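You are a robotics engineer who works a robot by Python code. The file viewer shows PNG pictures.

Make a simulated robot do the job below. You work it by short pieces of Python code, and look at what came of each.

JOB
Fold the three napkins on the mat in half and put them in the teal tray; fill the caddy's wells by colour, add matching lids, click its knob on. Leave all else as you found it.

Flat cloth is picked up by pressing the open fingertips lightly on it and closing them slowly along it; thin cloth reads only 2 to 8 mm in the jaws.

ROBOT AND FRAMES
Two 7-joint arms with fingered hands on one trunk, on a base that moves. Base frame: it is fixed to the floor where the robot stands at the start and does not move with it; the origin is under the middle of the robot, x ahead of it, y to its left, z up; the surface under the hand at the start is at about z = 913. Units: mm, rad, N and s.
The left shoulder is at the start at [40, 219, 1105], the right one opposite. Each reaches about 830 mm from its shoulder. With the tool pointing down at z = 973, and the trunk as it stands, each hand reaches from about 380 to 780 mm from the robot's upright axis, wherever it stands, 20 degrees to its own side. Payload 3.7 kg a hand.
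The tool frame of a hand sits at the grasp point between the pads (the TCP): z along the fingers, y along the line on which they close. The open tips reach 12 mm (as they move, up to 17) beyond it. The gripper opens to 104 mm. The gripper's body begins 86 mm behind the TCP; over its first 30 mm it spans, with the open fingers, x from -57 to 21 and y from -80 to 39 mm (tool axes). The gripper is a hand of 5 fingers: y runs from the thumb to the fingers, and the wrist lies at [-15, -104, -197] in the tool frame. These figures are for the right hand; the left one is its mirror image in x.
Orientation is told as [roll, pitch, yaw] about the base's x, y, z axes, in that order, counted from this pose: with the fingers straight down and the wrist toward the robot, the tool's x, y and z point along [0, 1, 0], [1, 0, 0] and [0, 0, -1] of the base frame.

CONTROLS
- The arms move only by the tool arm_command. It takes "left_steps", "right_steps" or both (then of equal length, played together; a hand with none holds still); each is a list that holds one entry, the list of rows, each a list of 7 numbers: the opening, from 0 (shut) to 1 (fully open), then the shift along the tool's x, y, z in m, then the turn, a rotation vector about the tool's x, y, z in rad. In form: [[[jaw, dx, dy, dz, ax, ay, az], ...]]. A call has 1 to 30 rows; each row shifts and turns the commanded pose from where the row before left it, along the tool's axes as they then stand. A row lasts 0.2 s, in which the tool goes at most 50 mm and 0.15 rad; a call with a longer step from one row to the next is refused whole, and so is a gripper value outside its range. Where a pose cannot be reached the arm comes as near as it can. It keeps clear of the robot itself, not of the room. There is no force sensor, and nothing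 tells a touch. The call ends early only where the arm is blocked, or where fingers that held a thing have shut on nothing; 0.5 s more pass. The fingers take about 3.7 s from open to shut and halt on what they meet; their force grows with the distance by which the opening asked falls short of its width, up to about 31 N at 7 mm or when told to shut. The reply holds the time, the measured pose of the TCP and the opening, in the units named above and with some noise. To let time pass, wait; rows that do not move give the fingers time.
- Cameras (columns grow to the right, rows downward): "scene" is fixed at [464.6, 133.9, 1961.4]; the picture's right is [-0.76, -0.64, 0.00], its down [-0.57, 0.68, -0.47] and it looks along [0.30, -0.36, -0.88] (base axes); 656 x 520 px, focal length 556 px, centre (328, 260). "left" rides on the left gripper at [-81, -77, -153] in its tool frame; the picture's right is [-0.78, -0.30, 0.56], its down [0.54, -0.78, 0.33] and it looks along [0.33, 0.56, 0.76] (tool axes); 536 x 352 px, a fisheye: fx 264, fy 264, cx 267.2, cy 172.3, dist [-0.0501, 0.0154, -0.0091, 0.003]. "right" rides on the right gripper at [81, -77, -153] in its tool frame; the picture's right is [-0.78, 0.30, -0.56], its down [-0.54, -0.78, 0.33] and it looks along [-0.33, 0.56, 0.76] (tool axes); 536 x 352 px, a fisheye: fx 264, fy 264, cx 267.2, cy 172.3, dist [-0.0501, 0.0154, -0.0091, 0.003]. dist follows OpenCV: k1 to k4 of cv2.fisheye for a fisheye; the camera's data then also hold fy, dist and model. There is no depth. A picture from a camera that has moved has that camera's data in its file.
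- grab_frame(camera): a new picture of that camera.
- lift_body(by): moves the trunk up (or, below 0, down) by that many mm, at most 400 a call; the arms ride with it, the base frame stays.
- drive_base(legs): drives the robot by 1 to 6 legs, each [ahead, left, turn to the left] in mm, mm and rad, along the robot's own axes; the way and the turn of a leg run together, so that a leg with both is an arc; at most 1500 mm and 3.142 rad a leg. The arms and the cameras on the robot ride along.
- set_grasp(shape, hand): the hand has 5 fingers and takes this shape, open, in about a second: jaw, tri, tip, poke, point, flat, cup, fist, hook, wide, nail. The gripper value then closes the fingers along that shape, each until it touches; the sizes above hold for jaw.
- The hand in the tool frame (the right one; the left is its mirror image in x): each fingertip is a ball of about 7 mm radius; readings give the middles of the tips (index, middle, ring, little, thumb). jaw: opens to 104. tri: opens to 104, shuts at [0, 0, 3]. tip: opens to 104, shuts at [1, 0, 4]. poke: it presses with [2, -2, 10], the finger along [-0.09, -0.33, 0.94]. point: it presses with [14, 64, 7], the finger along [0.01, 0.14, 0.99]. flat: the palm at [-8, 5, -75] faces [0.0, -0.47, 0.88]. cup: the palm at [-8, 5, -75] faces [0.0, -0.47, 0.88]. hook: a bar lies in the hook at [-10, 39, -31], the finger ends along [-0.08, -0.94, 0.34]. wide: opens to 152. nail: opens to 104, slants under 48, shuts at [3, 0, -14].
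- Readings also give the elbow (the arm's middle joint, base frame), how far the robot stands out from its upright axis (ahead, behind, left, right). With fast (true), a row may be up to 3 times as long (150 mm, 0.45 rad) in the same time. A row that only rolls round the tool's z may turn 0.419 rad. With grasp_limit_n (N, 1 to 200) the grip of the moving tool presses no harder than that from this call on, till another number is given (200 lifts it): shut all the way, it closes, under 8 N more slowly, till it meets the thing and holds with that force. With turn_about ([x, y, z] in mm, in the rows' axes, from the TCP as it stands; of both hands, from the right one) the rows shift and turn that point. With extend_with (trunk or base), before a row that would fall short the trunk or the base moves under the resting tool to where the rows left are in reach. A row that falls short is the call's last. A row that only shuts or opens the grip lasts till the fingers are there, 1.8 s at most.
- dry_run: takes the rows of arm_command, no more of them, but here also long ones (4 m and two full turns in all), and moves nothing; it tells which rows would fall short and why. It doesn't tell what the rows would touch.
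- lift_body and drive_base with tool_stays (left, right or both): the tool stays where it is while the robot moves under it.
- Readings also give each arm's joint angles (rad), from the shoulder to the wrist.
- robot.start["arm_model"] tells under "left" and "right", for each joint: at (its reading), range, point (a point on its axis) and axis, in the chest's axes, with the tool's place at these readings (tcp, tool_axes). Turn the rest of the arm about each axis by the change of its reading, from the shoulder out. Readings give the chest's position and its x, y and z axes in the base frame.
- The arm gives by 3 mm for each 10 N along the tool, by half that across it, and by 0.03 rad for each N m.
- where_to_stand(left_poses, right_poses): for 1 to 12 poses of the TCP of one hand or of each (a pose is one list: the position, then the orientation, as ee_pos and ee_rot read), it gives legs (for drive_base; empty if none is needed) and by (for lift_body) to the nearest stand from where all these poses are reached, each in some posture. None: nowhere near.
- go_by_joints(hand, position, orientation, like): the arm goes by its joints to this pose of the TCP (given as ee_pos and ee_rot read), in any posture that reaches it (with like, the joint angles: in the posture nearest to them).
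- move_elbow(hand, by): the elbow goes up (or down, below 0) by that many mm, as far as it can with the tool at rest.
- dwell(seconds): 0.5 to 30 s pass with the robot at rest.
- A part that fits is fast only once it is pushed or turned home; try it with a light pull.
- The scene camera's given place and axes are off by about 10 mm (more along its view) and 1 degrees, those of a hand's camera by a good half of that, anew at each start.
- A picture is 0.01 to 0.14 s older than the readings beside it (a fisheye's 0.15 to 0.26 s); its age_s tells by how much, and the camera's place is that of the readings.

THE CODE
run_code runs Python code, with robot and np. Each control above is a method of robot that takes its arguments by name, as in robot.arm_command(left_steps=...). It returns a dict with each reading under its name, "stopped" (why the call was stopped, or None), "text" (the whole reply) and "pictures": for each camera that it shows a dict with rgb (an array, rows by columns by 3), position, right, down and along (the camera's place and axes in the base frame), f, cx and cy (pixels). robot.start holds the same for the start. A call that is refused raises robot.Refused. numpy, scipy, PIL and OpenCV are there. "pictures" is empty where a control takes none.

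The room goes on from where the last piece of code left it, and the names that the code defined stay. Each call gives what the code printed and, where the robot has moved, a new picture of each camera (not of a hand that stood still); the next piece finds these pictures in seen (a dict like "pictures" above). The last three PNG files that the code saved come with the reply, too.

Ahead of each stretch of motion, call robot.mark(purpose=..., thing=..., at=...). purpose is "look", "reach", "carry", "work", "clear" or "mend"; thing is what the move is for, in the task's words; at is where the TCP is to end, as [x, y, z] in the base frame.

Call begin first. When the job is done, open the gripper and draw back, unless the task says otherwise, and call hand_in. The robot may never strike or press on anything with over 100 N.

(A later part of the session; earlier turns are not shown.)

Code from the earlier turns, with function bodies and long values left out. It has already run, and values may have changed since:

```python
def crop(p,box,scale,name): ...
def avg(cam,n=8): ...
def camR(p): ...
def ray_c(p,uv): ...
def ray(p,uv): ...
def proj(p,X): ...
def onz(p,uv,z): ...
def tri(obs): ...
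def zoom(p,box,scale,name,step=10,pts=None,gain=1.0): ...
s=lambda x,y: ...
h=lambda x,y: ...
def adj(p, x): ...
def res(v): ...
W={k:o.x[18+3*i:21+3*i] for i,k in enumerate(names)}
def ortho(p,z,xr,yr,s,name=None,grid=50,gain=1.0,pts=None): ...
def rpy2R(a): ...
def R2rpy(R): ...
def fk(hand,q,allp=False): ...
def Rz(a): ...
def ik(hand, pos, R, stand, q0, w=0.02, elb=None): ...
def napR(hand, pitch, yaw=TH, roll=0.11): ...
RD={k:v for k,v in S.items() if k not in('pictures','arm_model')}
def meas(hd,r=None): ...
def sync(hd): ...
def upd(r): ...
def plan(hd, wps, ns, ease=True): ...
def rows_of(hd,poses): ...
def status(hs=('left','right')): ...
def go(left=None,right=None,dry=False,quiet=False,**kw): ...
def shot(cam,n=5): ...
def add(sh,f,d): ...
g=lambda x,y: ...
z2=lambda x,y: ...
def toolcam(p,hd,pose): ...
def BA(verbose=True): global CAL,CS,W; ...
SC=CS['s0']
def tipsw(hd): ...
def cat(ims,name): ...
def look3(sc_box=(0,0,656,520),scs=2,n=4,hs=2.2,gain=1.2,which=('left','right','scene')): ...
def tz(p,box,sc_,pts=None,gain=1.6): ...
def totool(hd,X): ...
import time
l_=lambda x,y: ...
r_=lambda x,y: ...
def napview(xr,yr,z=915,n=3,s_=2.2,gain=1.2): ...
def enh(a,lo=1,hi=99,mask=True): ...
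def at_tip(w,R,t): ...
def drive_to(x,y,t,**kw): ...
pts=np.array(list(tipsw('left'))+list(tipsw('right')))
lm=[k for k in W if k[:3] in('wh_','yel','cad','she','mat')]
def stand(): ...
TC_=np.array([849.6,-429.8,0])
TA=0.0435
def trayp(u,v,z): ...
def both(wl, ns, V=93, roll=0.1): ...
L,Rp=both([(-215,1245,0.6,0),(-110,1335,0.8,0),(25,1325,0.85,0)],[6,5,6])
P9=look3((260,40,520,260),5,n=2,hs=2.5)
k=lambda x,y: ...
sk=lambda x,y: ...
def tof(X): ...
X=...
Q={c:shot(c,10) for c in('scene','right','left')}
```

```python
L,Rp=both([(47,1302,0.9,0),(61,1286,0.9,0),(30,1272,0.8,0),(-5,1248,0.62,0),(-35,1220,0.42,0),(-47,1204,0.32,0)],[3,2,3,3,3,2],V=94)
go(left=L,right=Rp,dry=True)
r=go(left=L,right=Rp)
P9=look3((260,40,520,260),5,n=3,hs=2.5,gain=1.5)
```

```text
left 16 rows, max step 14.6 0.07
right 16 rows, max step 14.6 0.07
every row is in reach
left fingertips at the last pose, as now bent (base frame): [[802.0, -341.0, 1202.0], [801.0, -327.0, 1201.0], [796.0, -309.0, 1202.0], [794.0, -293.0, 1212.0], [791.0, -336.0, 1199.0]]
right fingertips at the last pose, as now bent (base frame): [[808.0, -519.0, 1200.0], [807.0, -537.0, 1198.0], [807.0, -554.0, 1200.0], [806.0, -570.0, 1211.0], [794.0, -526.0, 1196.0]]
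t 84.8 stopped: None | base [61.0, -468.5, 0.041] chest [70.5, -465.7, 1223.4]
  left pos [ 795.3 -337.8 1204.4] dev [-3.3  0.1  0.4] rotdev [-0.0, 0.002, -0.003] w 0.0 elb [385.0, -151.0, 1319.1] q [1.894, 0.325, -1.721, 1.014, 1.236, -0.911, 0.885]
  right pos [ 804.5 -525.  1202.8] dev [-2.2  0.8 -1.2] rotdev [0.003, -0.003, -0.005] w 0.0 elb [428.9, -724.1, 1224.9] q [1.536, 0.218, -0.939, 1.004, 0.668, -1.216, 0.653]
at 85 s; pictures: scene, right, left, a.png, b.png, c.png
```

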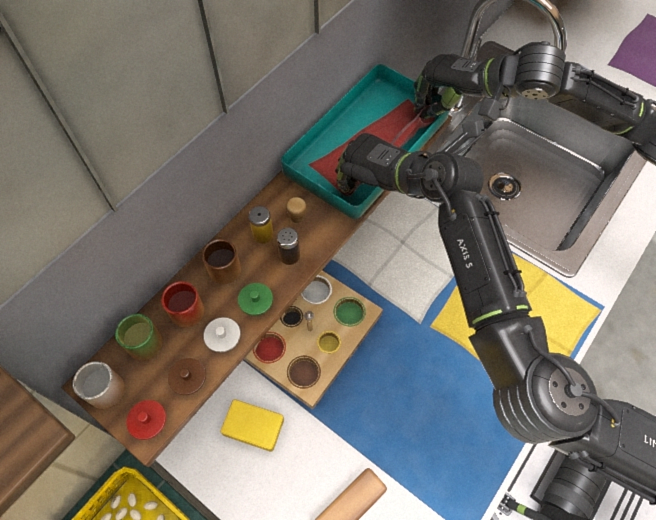

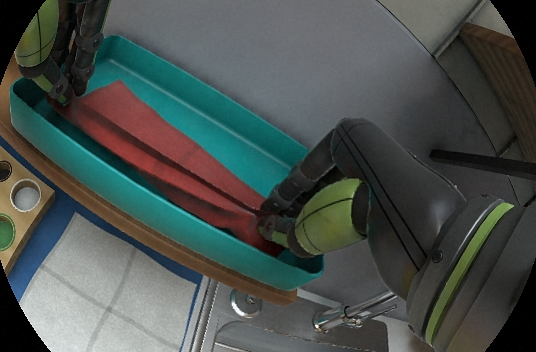

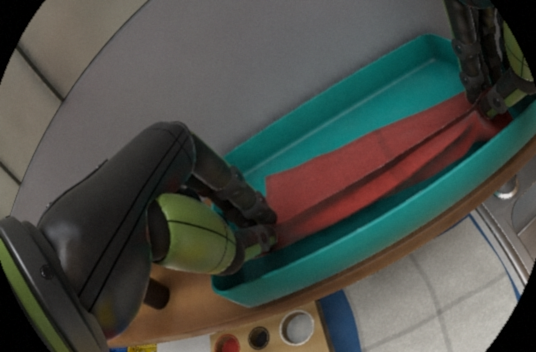

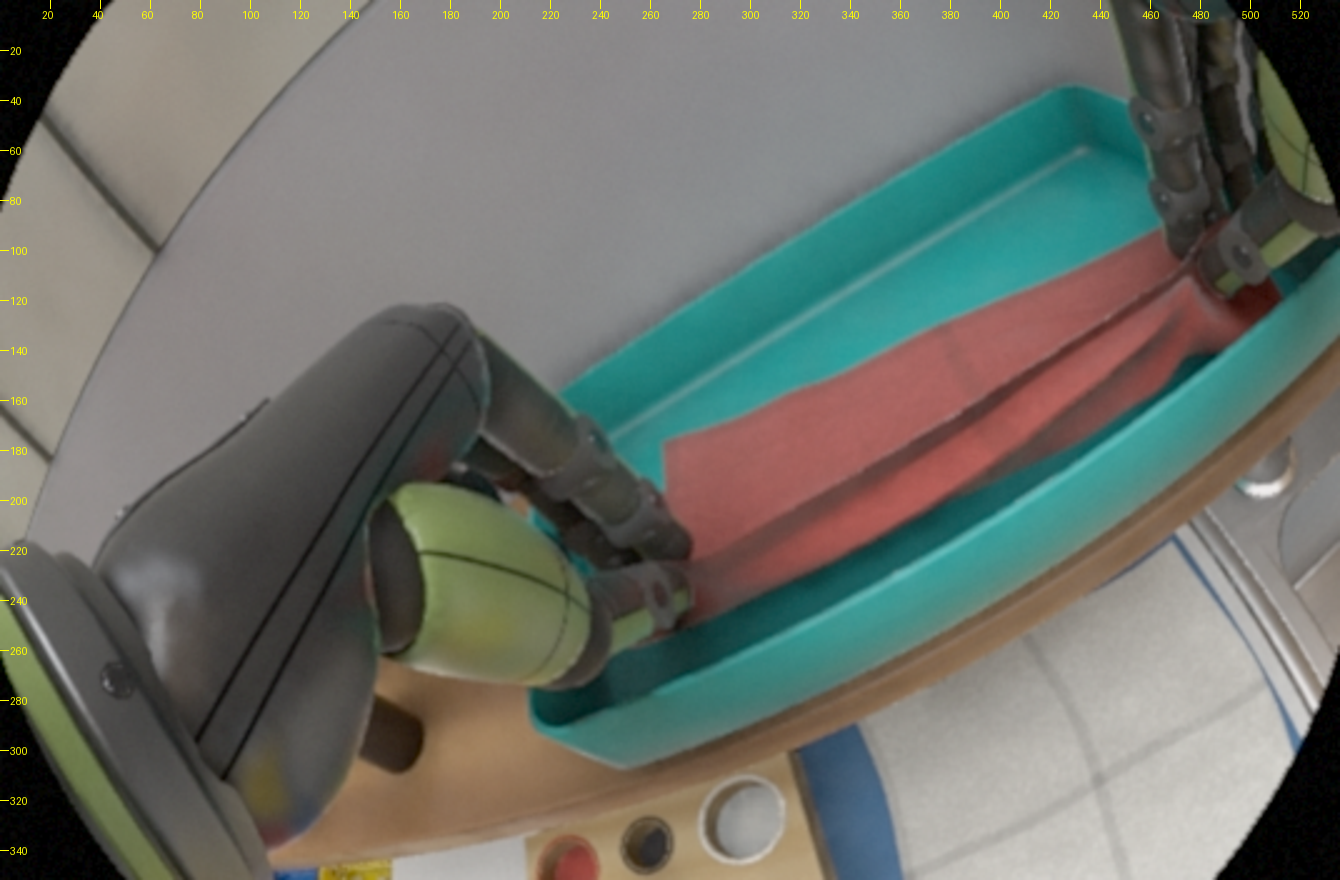

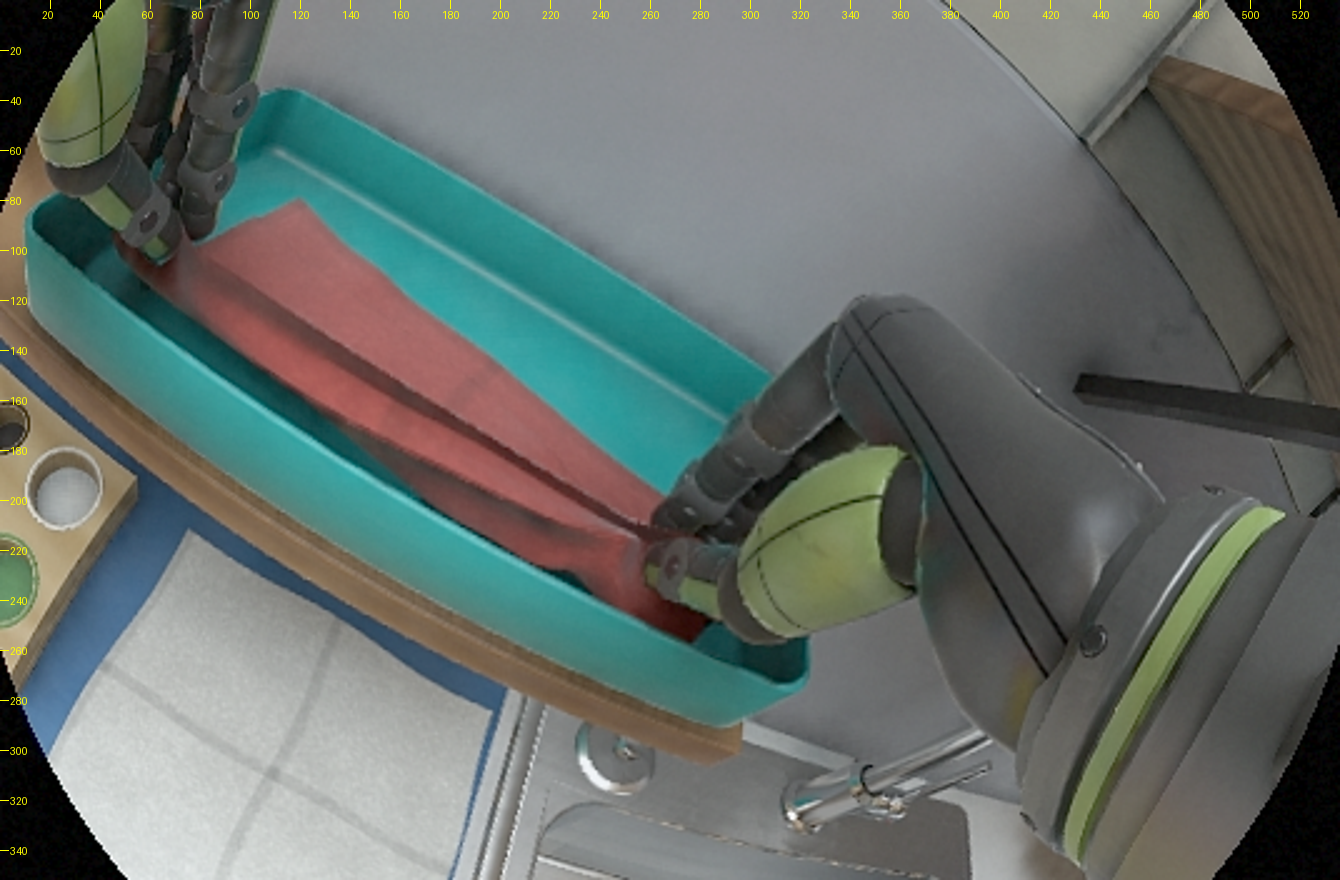

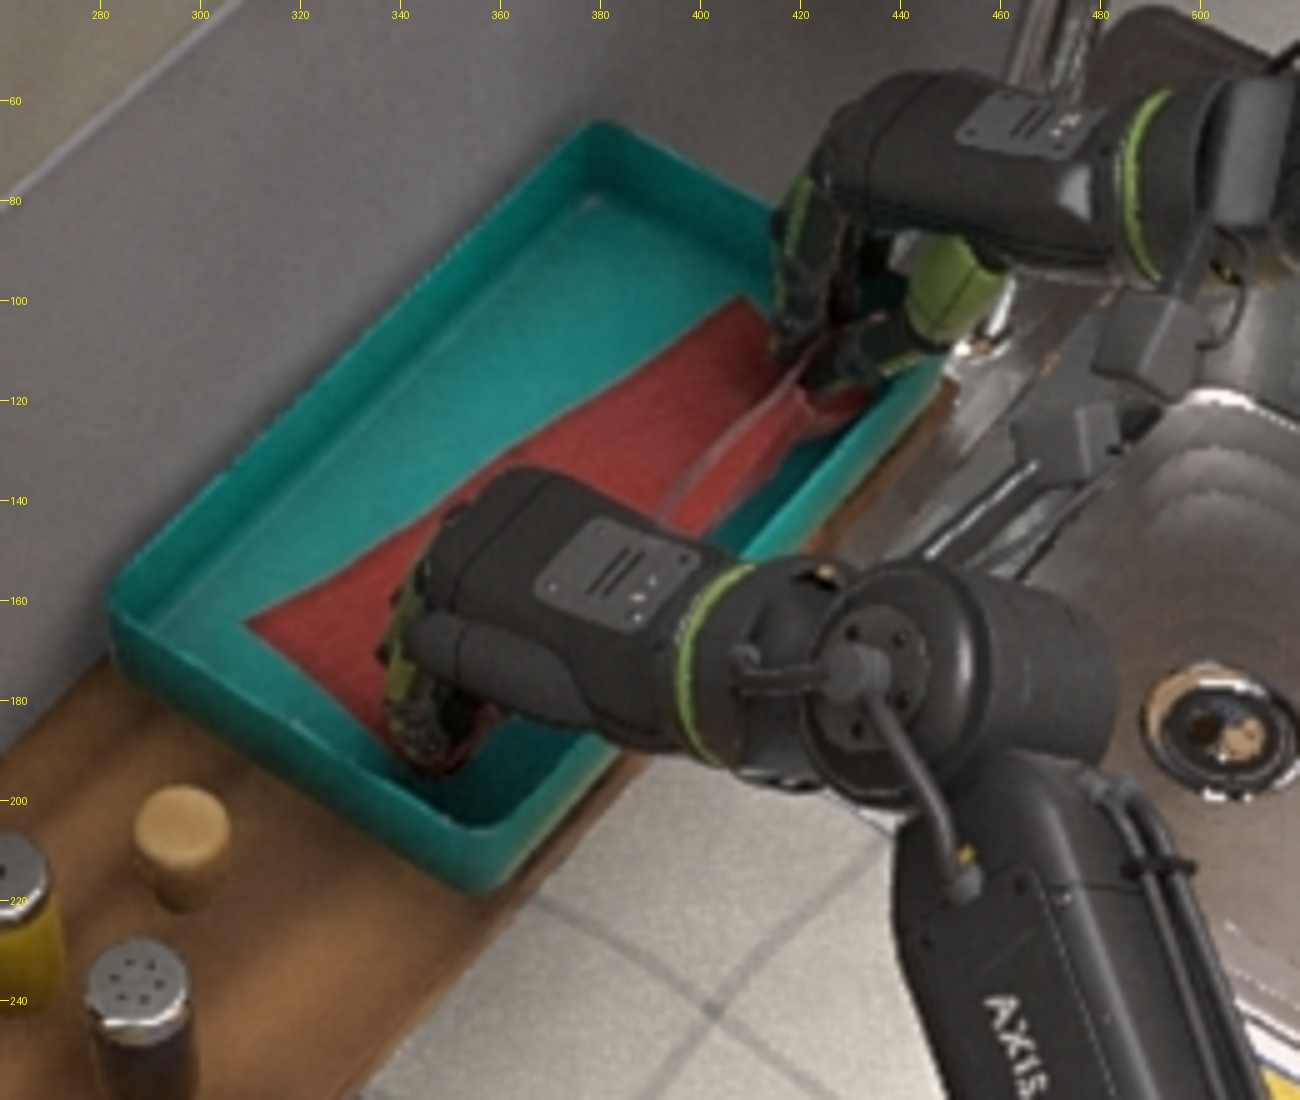

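```python
Q={c:shot(c,12) for c in('scene','right','left')}
zoom(Q['right'],(30,60,330,290),4.6,'a.png',gain=1.8,step=20)
zoom(Q['left'],(230,60,536,290),4.6,'b.png',gain=1.8,step=20)
zoom(Q['scene'],(370,85,455,165),13,'c.png',gain=1.6)
for nm,o_ in [('FL',[(Q['left'],k(663,441)),(Q['right'],k(300,198)),(Q['scene'],sk(244,623))]),('Fmid',[(Q['left'],k(945,325)),(Q['right'],k(497,365))])]:
    X,e=tri(o_); print(nm,tof(X),e)
print('FR',tof(onz(Q['scene'],sk(741,295),1164)))
print('floor corner',*[tof(tri([(Q['right'],k(277,149)),(Q['scene'],sk(152,633))])[0]),tof(tri([(Q['left'],k(1086,149)),(Q['scene'],sk(594,200))])[0])])
```

```text
FL [  55.6  104.  1160.3] [array([ 1. , -1.1]), array([-2. ,  0.4]), array([-0.3, -0.6])]
Fmid [  29.4  -21.8 1157.6] [array([-0.5, -1.2]), array([-0.8,  1. ])]
FR [   0.3 -132.2 1164. ]
floor corner [  72.8  133.  1168.3] [  74.4 -141.3 1162.1]
at 85 s; pictures: a.png, b.png, c.png
```

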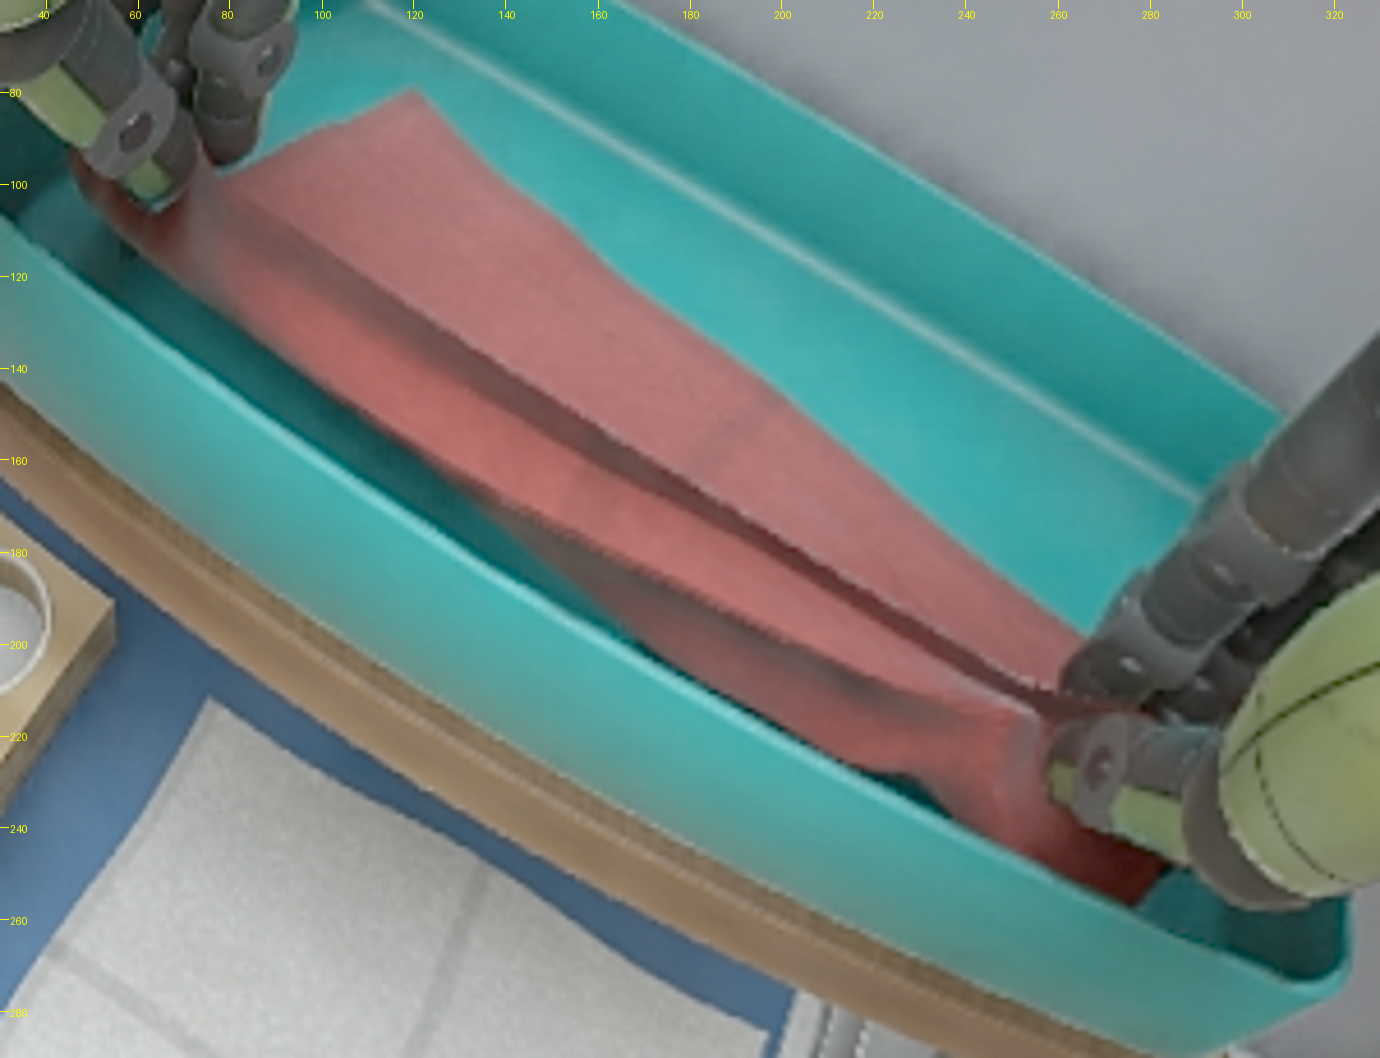

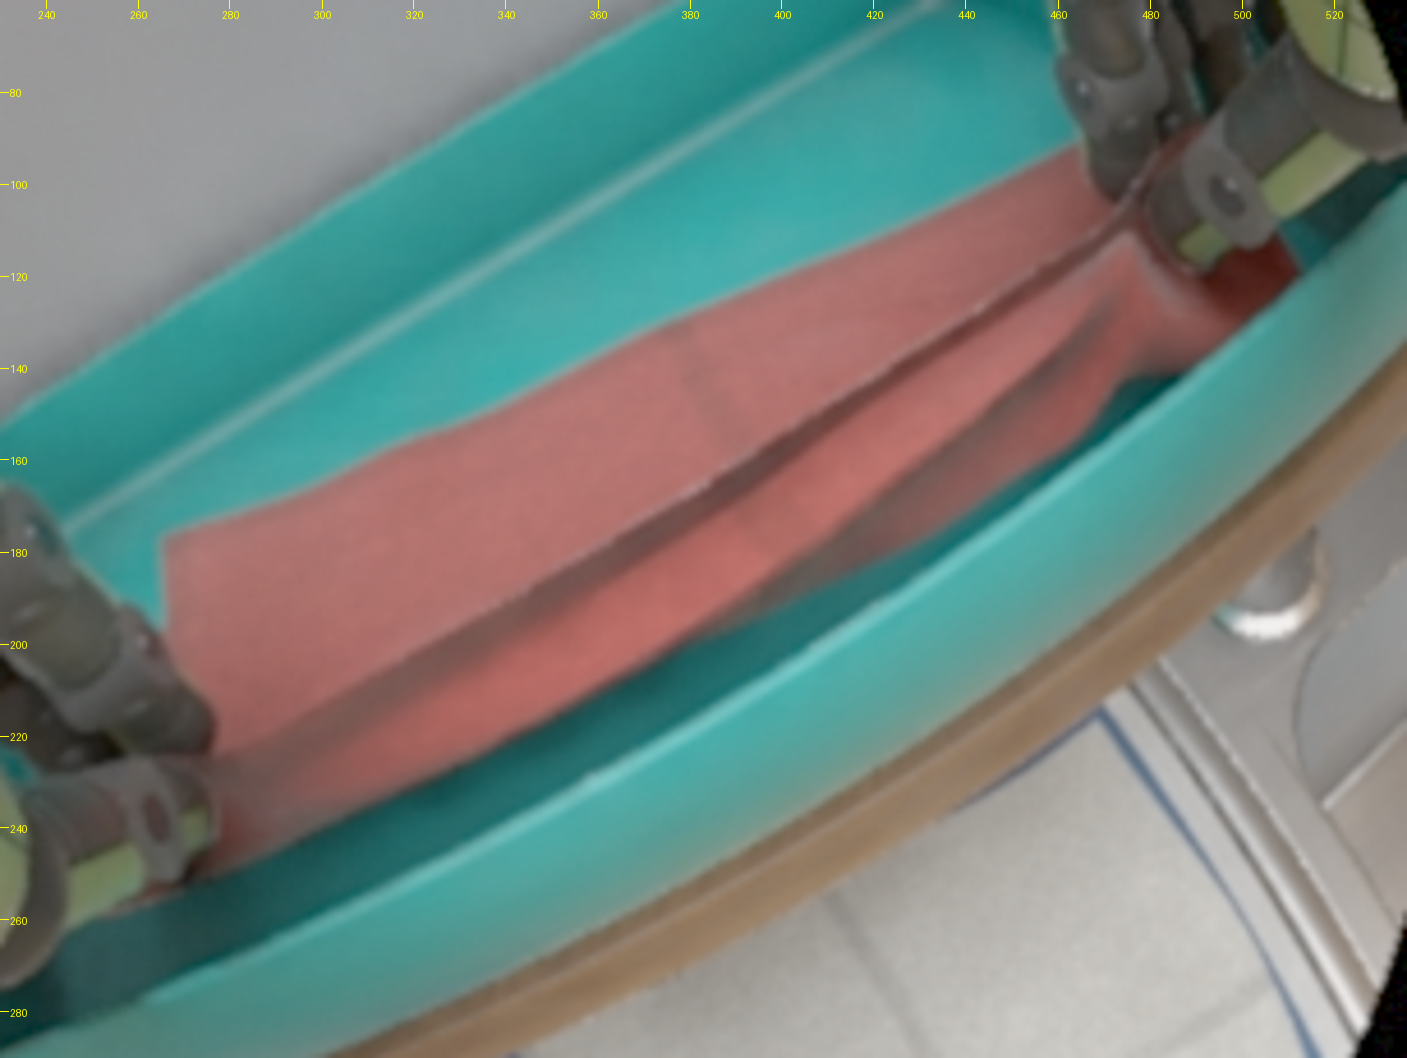

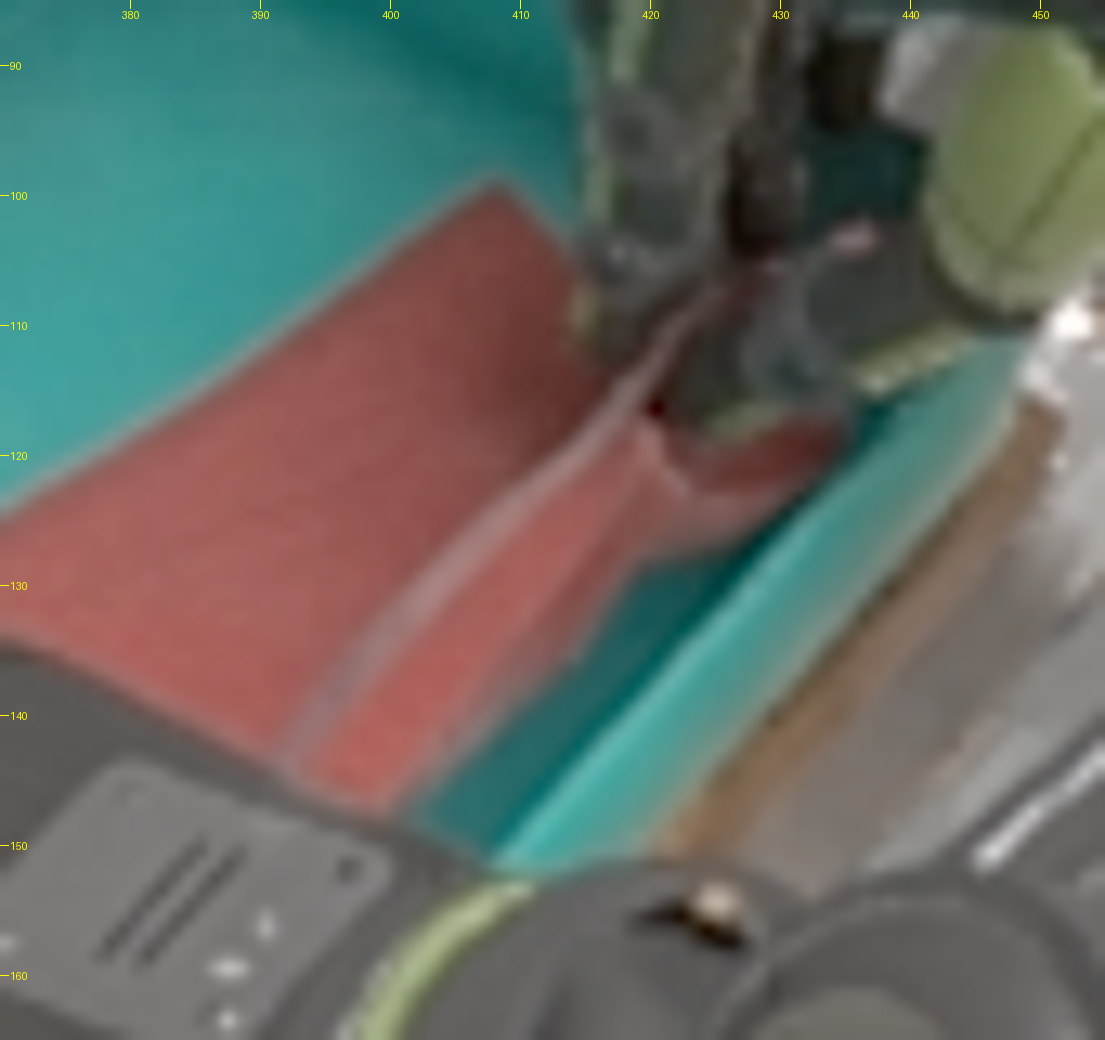

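```python
robot.mark(purpose='mend',thing='red napkin: lay it flat in the tray',at=trayp(52,-90,1188).tolist())
L,Rp=both([(-70,1290,0.35,0,93),(-125,1333,0.3,0,93),(-127,1292,0.35,0,93),(-80,1255,0.45,0,93),(0,1222,0.6,0,93),(50,1203,0.7,0,92),(53,1189,0.7,0,90)],[4,4,3,3,5,5,2])
go(left=L,right=Rp,dry=True)
r=go(left=L,right=Rp)
def trayview(n=6,z=1162):
    Q={c:shot(c,n) for c in('scene','right','left')}
    zoom(Q['right'],(0,20,380,352),3.4,'a.png',gain=1.7,step=20)
    zoom(Q['left'],(156,20,536,352),3.4,'b.png',gain=1.7,step=20)
    ortho(Q['scene'],z,(740,970),(-640,-250),3.6,'c.png',gain=1.3,pts=[trayp(u,v,0) for u in(-77,0,77) for v in(-147,0,147)])
    return Q
Q=trayview()
```

```text
left 26 rows, max step 29.6 0.036
right 26 rows, max step 29.6 0.036
every row is in reach
left fingertips at the last pose, as now bent (base frame): [[903.0, -341.0, 1190.0], [902.0, -325.0, 1188.0], [897.0, -309.0, 1187.0], [891.0, -293.0, 1196.0], [893.0, -337.0, 1182.0]]
right fingertips at the last pose, as now bent (base frame): [[909.0, -515.0, 1187.0], [909.0, -529.0, 1184.0], [908.0, -545.0, 1185.0], [903.0, -562.0, 1195.0], [898.0, -518.0, 1178.0]]
t 91.0 stopped: None | base [61.0, -468.5, 0.041] chest [70.9, -465.9, 1222.7]
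  left pos [ 897.5 -337.3 1188.6] dev [-1.1  0.3 -0.4] rotdev [-0.005, 0.003, -0.001] w 0.0 elb [410.0, -211.0, 1263.1] q [1.705, 0.133, -1.737, 0.599, 0.796, -0.449, 1.091]
  right pos [ 905.2 -517.7 1187.5] dev [-1.3 -0.3 -1.5] rotdev [0.002, 0.002, -0.002] w 0.0 elb [431.9, -673.1, 1211.9] q [1.499, 0.061, -0.974, 0.572, 0.38, -0.571, 0.716]
at 91 s; pictures: scene, right, left, a.png, b.png, c.png
```

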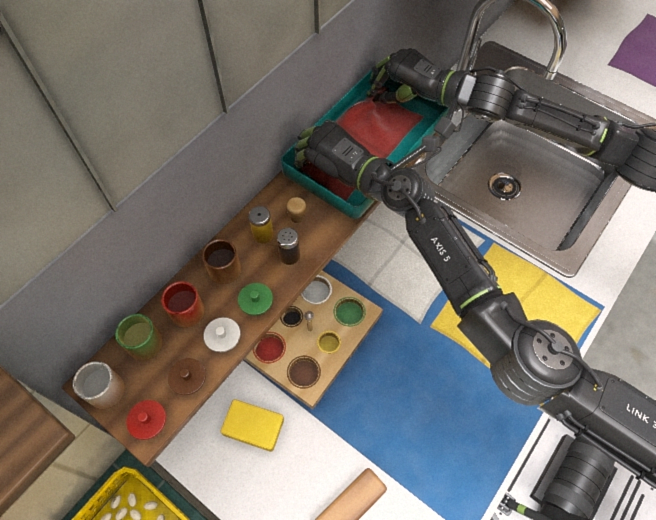

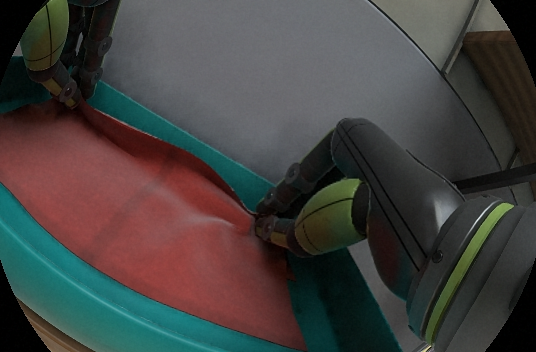

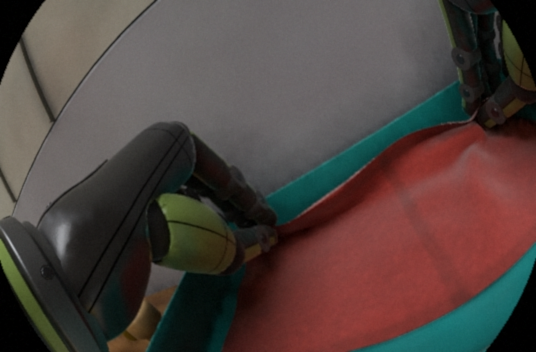

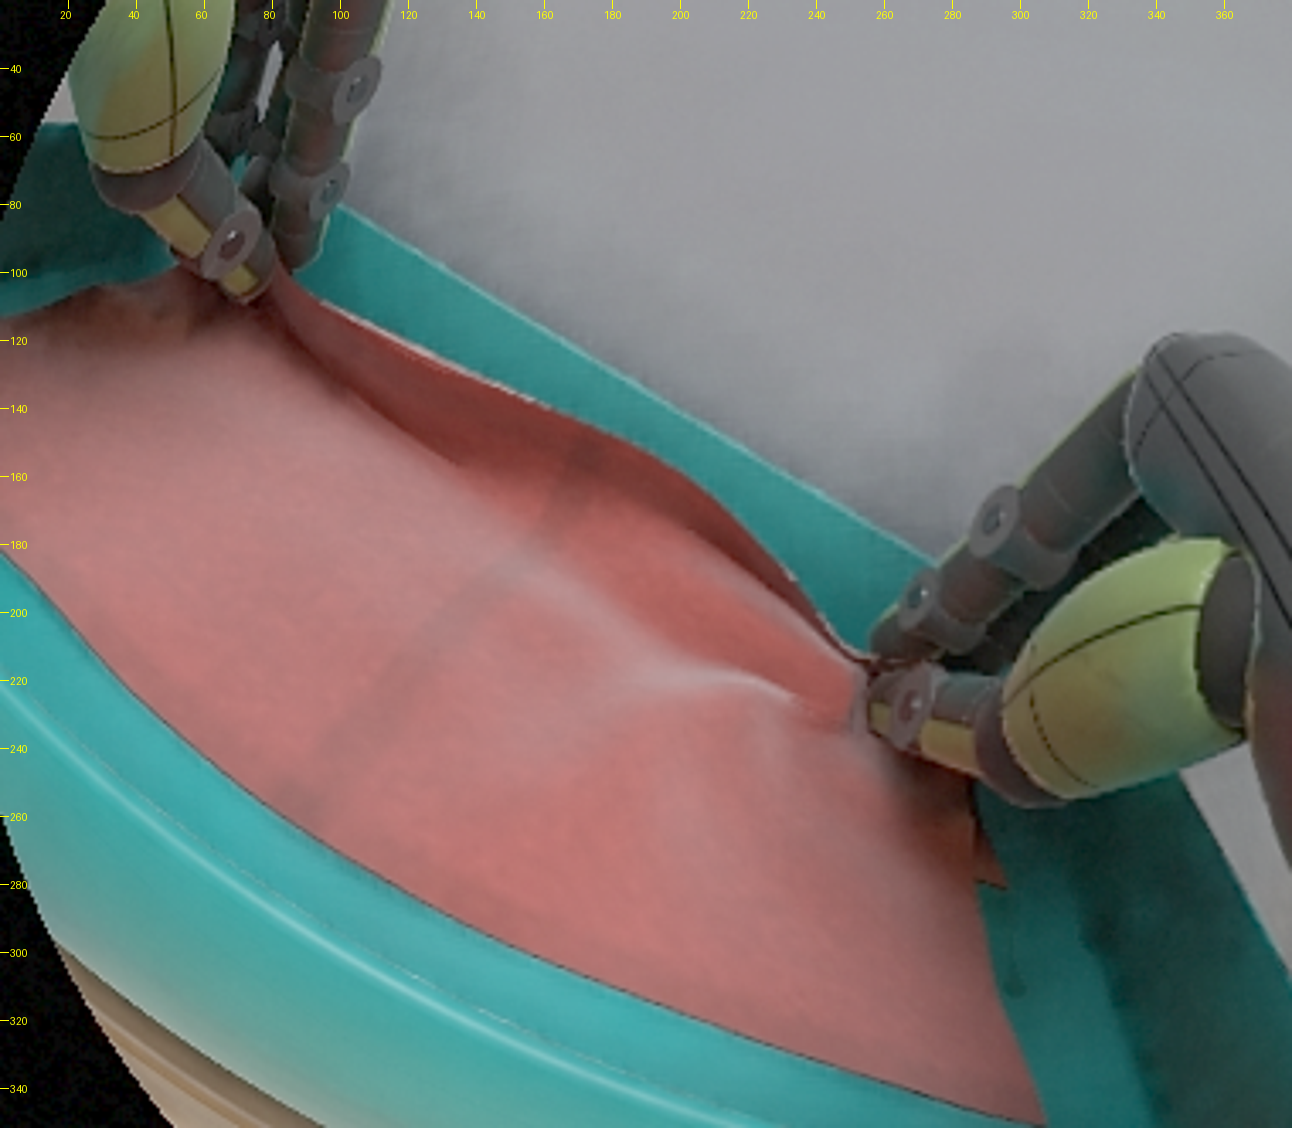

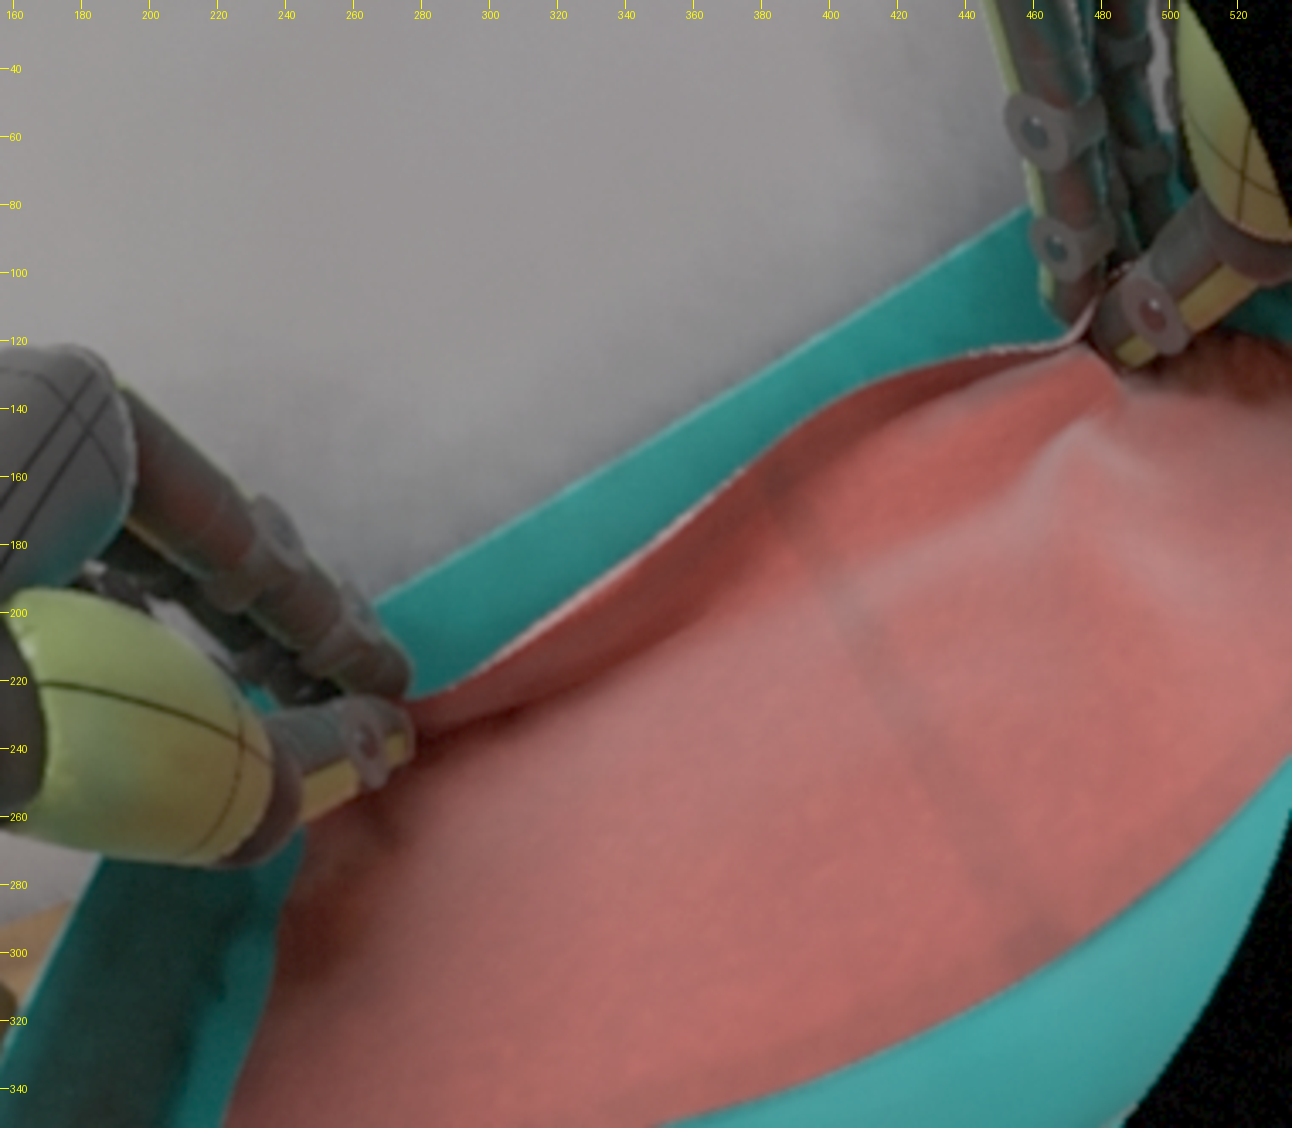

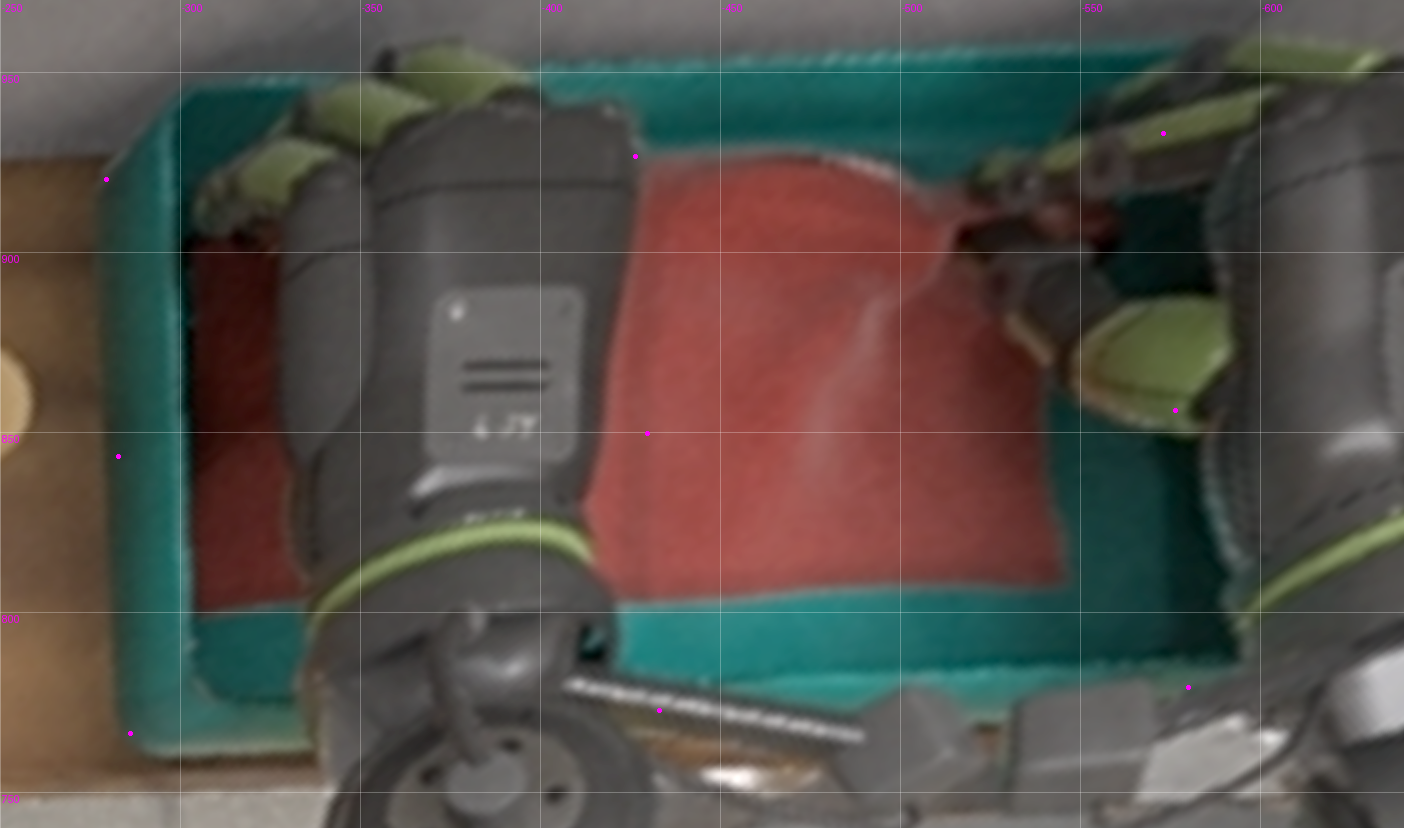

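```python
Q={c:shot(c,16) for c in('scene','right','left')}
zoom(Q['right'],(230,190,330,310),9,'a.png',gain=2.2)
zoom(Q['left'],(440,70,536,170),10,'b.png',gain=2.2)
zoom(Q['scene'],(355,70,430,135),14,'c.png',gain=1.8)
for z in (1160,1165,1175): print(tof(onz(Q['right'],(1006/3.4,20+888/3.4),z)))
print([tof(t) for t in tipsw('right')])
```

```text
[  21.3 -127.4 1160. ]
[  14.1 -122.  1165. ]
[  -0.3 -111.2 1175. ]
[array([  52.7,  -83.6, 1185.7]), array([  54.3, -101. , 1182.7]), array([  53.8, -117.7, 1185.5]), array([  48.8, -134.1, 1193.9]), array([  44.8,  -89.4, 1176.5])]
at 91 s; pictures: a.png, b.png, c.png
```

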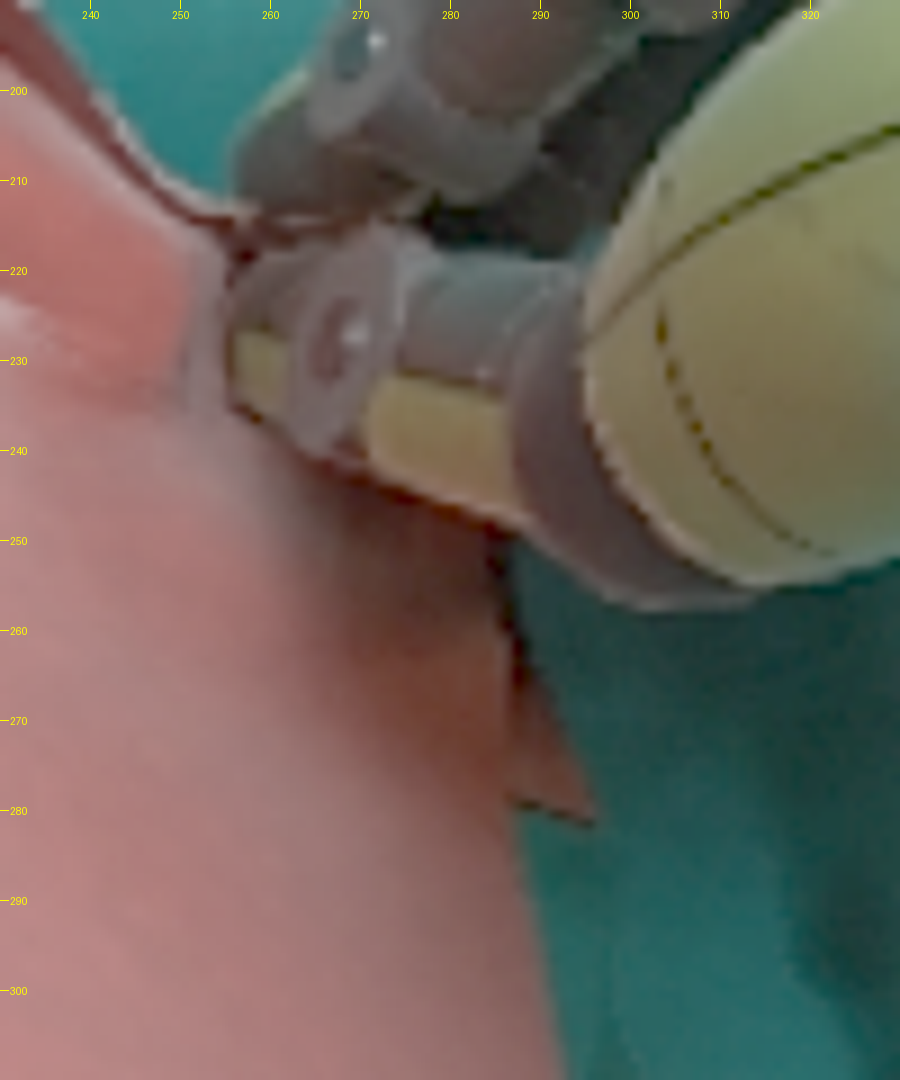

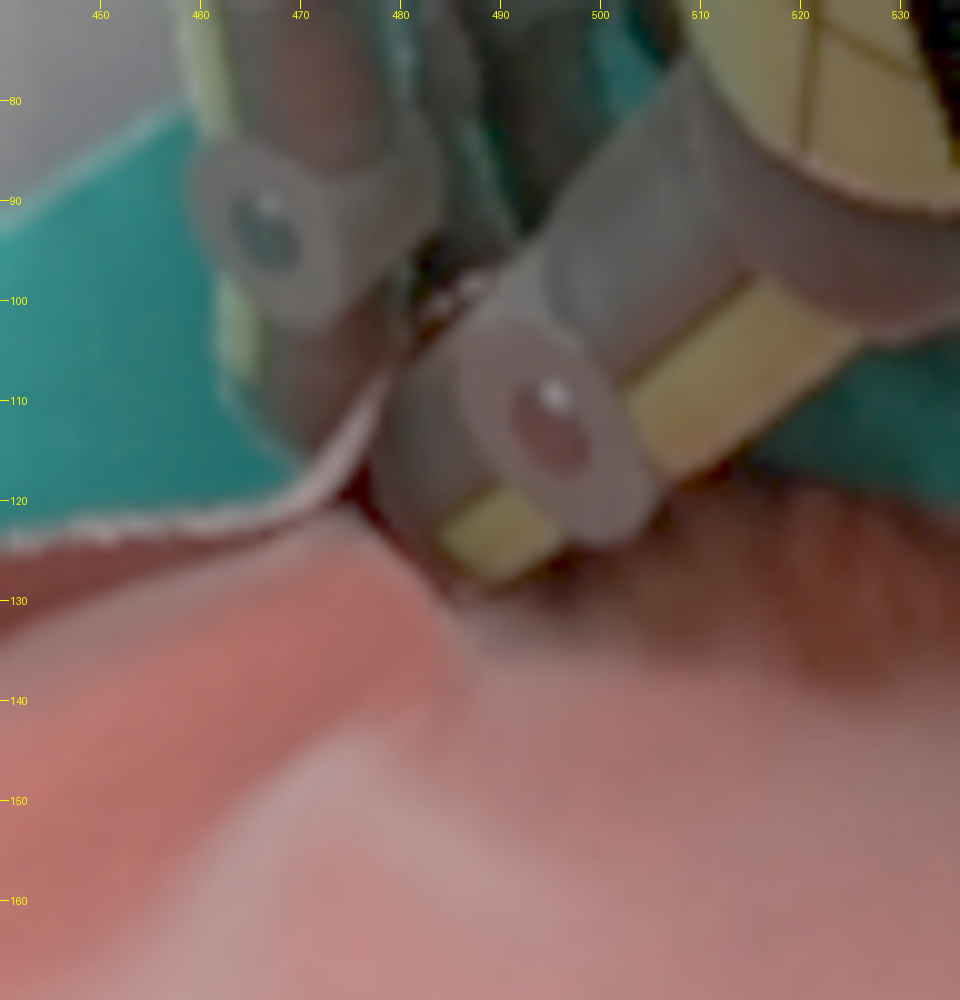

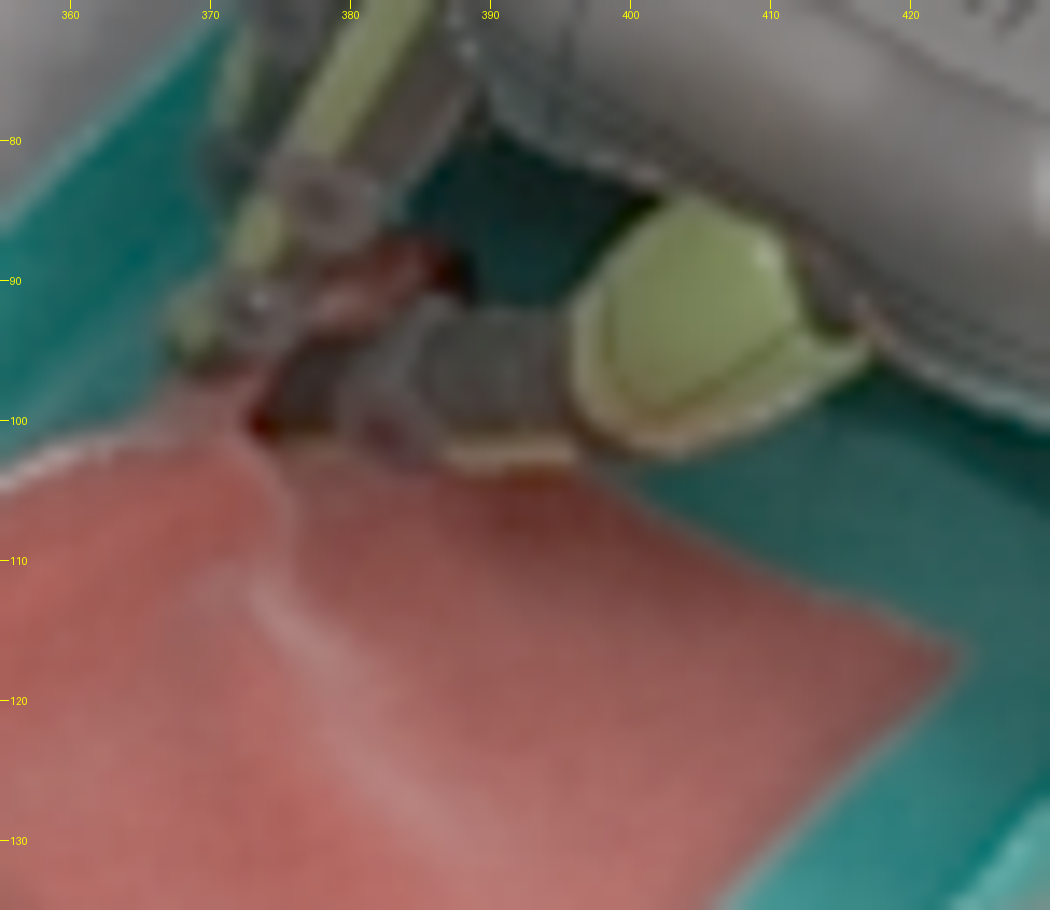

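```python
qr=np.array(RD['right_joint angles']); ql=np.array(RD['left_joint angles'])
for yaw in (0.04,0.2,0.35):
    c=np.array([545,-180,925.]); d=Rz(yaw)@np.array([0,91,0])
    for hd,sg,q0 in(('right',-1,np.array([1.1,0.3,-1.0,1.5,0.6,-1.3,1.0])),('left',1,np.array([1.5,0.7,-1.8,1.8,0.8,-1.1,1.5]))):
        q,e,er,P=ik(hd,c+sg*d,napR(hd,0.05,yaw,0.1),stand(),q0); print(yaw,hd,q.round(2).tolist(),round(e,1),P[3])
def form(hd,c,yaw,V,pitch,jaw,roll=0.10):
    sg=1 if hd=='left' else -1
    return (np.array(c,float)+sg*Rz(yaw)@np.array([0,V,0]),napR(hd,pitch,yaw,roll),jaw)
YW=0.2
wl=[(trayp(10,0,1250),TA,92,0.65),(trayp(-70,0,1325),TA,93,0.5),((640,-360,1300),0.1,93,0.35),((470,-215,1100),YW,92,0.15),((450,-195,1035),YW,92,0.1),((500,-185,985),YW,92,0.05),((560,-173,936),YW,92,0.0)]
ns=[4,4,5,8,3,3,3]
L,Rp=[plan(hd,[form(hd,c,y,V,p,0) for c,y,V,p in wl],ns) for hd in('left','right')]
go(left=L,right=Rp,dry=True)
```

```text
0.04 right [1.01, -0.19, -1.29, 1.35, 0.27, -1.54, 1.36] 0.0 [ 378.8 -593.7 1064.8]
0.04 left [1.52, 1.34, -1.87, 1.89, 0.96, -0.64, 0.9] 0.0 [ 177.9   63.3 1212.2]
0.2 right [1.03, -0.15, -1.27, 1.33, 0.34, -1.4, 1.19] 0.0 [ 385.  -606.3 1068.5]
0.2 left [1.49, 1.36, -1.86, 1.99, 0.77, -0.78, 1.2] 0.0 [ 171.7   64.8 1210.8]
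0.35 right [1.05, -0.13, -1.25, 1.28, 0.43, -1.28, 1.02] 0.0 [ 389.7 -613.1 1073.6]
0.35 left [1.47, 1.36, -1.85, 2.08, 0.65, -0.93, 1.43] 0.0 [ 172.    64.6 1209.2]
left 30 rows, max step 43.6 0.044
right 30 rows, max step 42.4 0.044
every row is in reach
left fingertips at the last pose, as now bent (base frame): [[544.0, -86.0, 932.0], [541.0, -70.0, 931.0], [534.0, -55.0, 933.0], [533.0, -39.0, 944.0], [533.0, -83.0, 933.0]]
right fingertips at the last pose, as now bent (base frame): [[576.0, -257.0, 932.0], [578.0, -273.0, 929.0], [583.0, -290.0, 932.0], [588.0, -305.0, 942.0], [566.0, -265.0, 930.0]]
at 91 s; pictures: scene
```

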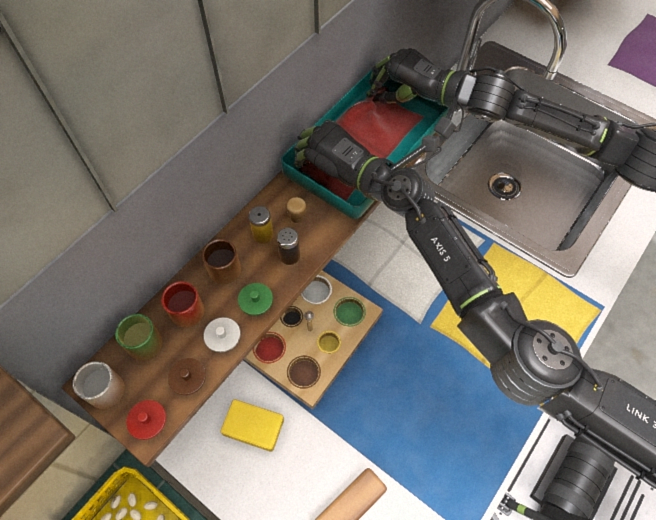

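```python
robot.mark(purpose='mend',thing='red napkin: back to the mat to regrip its right end',at=[578,-263,934])
wl=[(trayp(10,0,1250),TA,92,0.65),(trayp(-70,0,1325),TA,93,0.5),((640,-360,1300),0.1,93,0.35),((470,-225,1120),YW,92,0.15),((438,-200,1052),YW,92,0.05),((495,-187,998),YW,92,0.0),((562,-174,934),YW,92,0.0)]
ns=[4,4,5,7,3,3,4]
L,Rp=[plan(hd,[form(hd,c,y,V,p,0) for c,y,V,p in wl],ns) for hd in('left','right')]
go(left=L,right=Rp,dry=True)
r=go(left=L,right=Rp)
print(RD['left_fingertips'],RD['right_fingertips'])
Q=napview((380,660),(-350,-20))
```

```text
left 30 rows, max step 46.6 0.044
right 30 rows, max step 45.2 0.044
every row is in reach
left fingertips at the last pose, as now bent (base frame): [[546.0, -87.0, 930.0], [543.0, -71.0, 929.0], [536.0, -56.0, 931.0], [535.0, -40.0, 941.0], [534.0, -84.0, 931.0]]
right fingertips at the last pose, as now bent (base frame): [[578.0, -258.0, 930.0], [580.0, -274.0, 927.0], [585.0, -291.0, 929.0], [590.0, -307.0, 940.0], [567.0, -266.0, 928.0]]
t 98.6 stopped: None | base [61.0, -468.5, 0.041] chest [68.3, -463.1, 1222.9]
  left pos [541.7 -82.5 933.7] dev [-2.   1.3 -0.3] rotdev [-0.003, 0.001, -0.001] w 0.0 elb [188.9, 57.9, 1238.1] q [1.815, 1.285, -2.175, 1.902, 0.946, -0.731, 1.138]
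  right pos [ 579.6 -263.2  931.8] dev [-0.7  1.  -2.2] rotdev [-0.002, -0.002, -0.003] w 0.0 elb [414.0, -605.1, 1153.1] q [1.344, -0.147, -1.593, 1.21, 0.747, -1.22, 1.374]
[[-3.5, 5.3, 5.3], [12.1, 4.5, 4.2], [28.3, -0.5, -0.2], [41.9, 1.4, -11.7], [1.6, -6.0, 3.2]] [[5.9, 0.7, 3.9], [-10.4, 0.0, 3.8], [-27.6, 0.4, 0.1], [-43.0, 2.0, -11.2], [-1.1, -12.6, 3.1]]
at 99 s; pictures: scene, right, left, a.png, b.png
```

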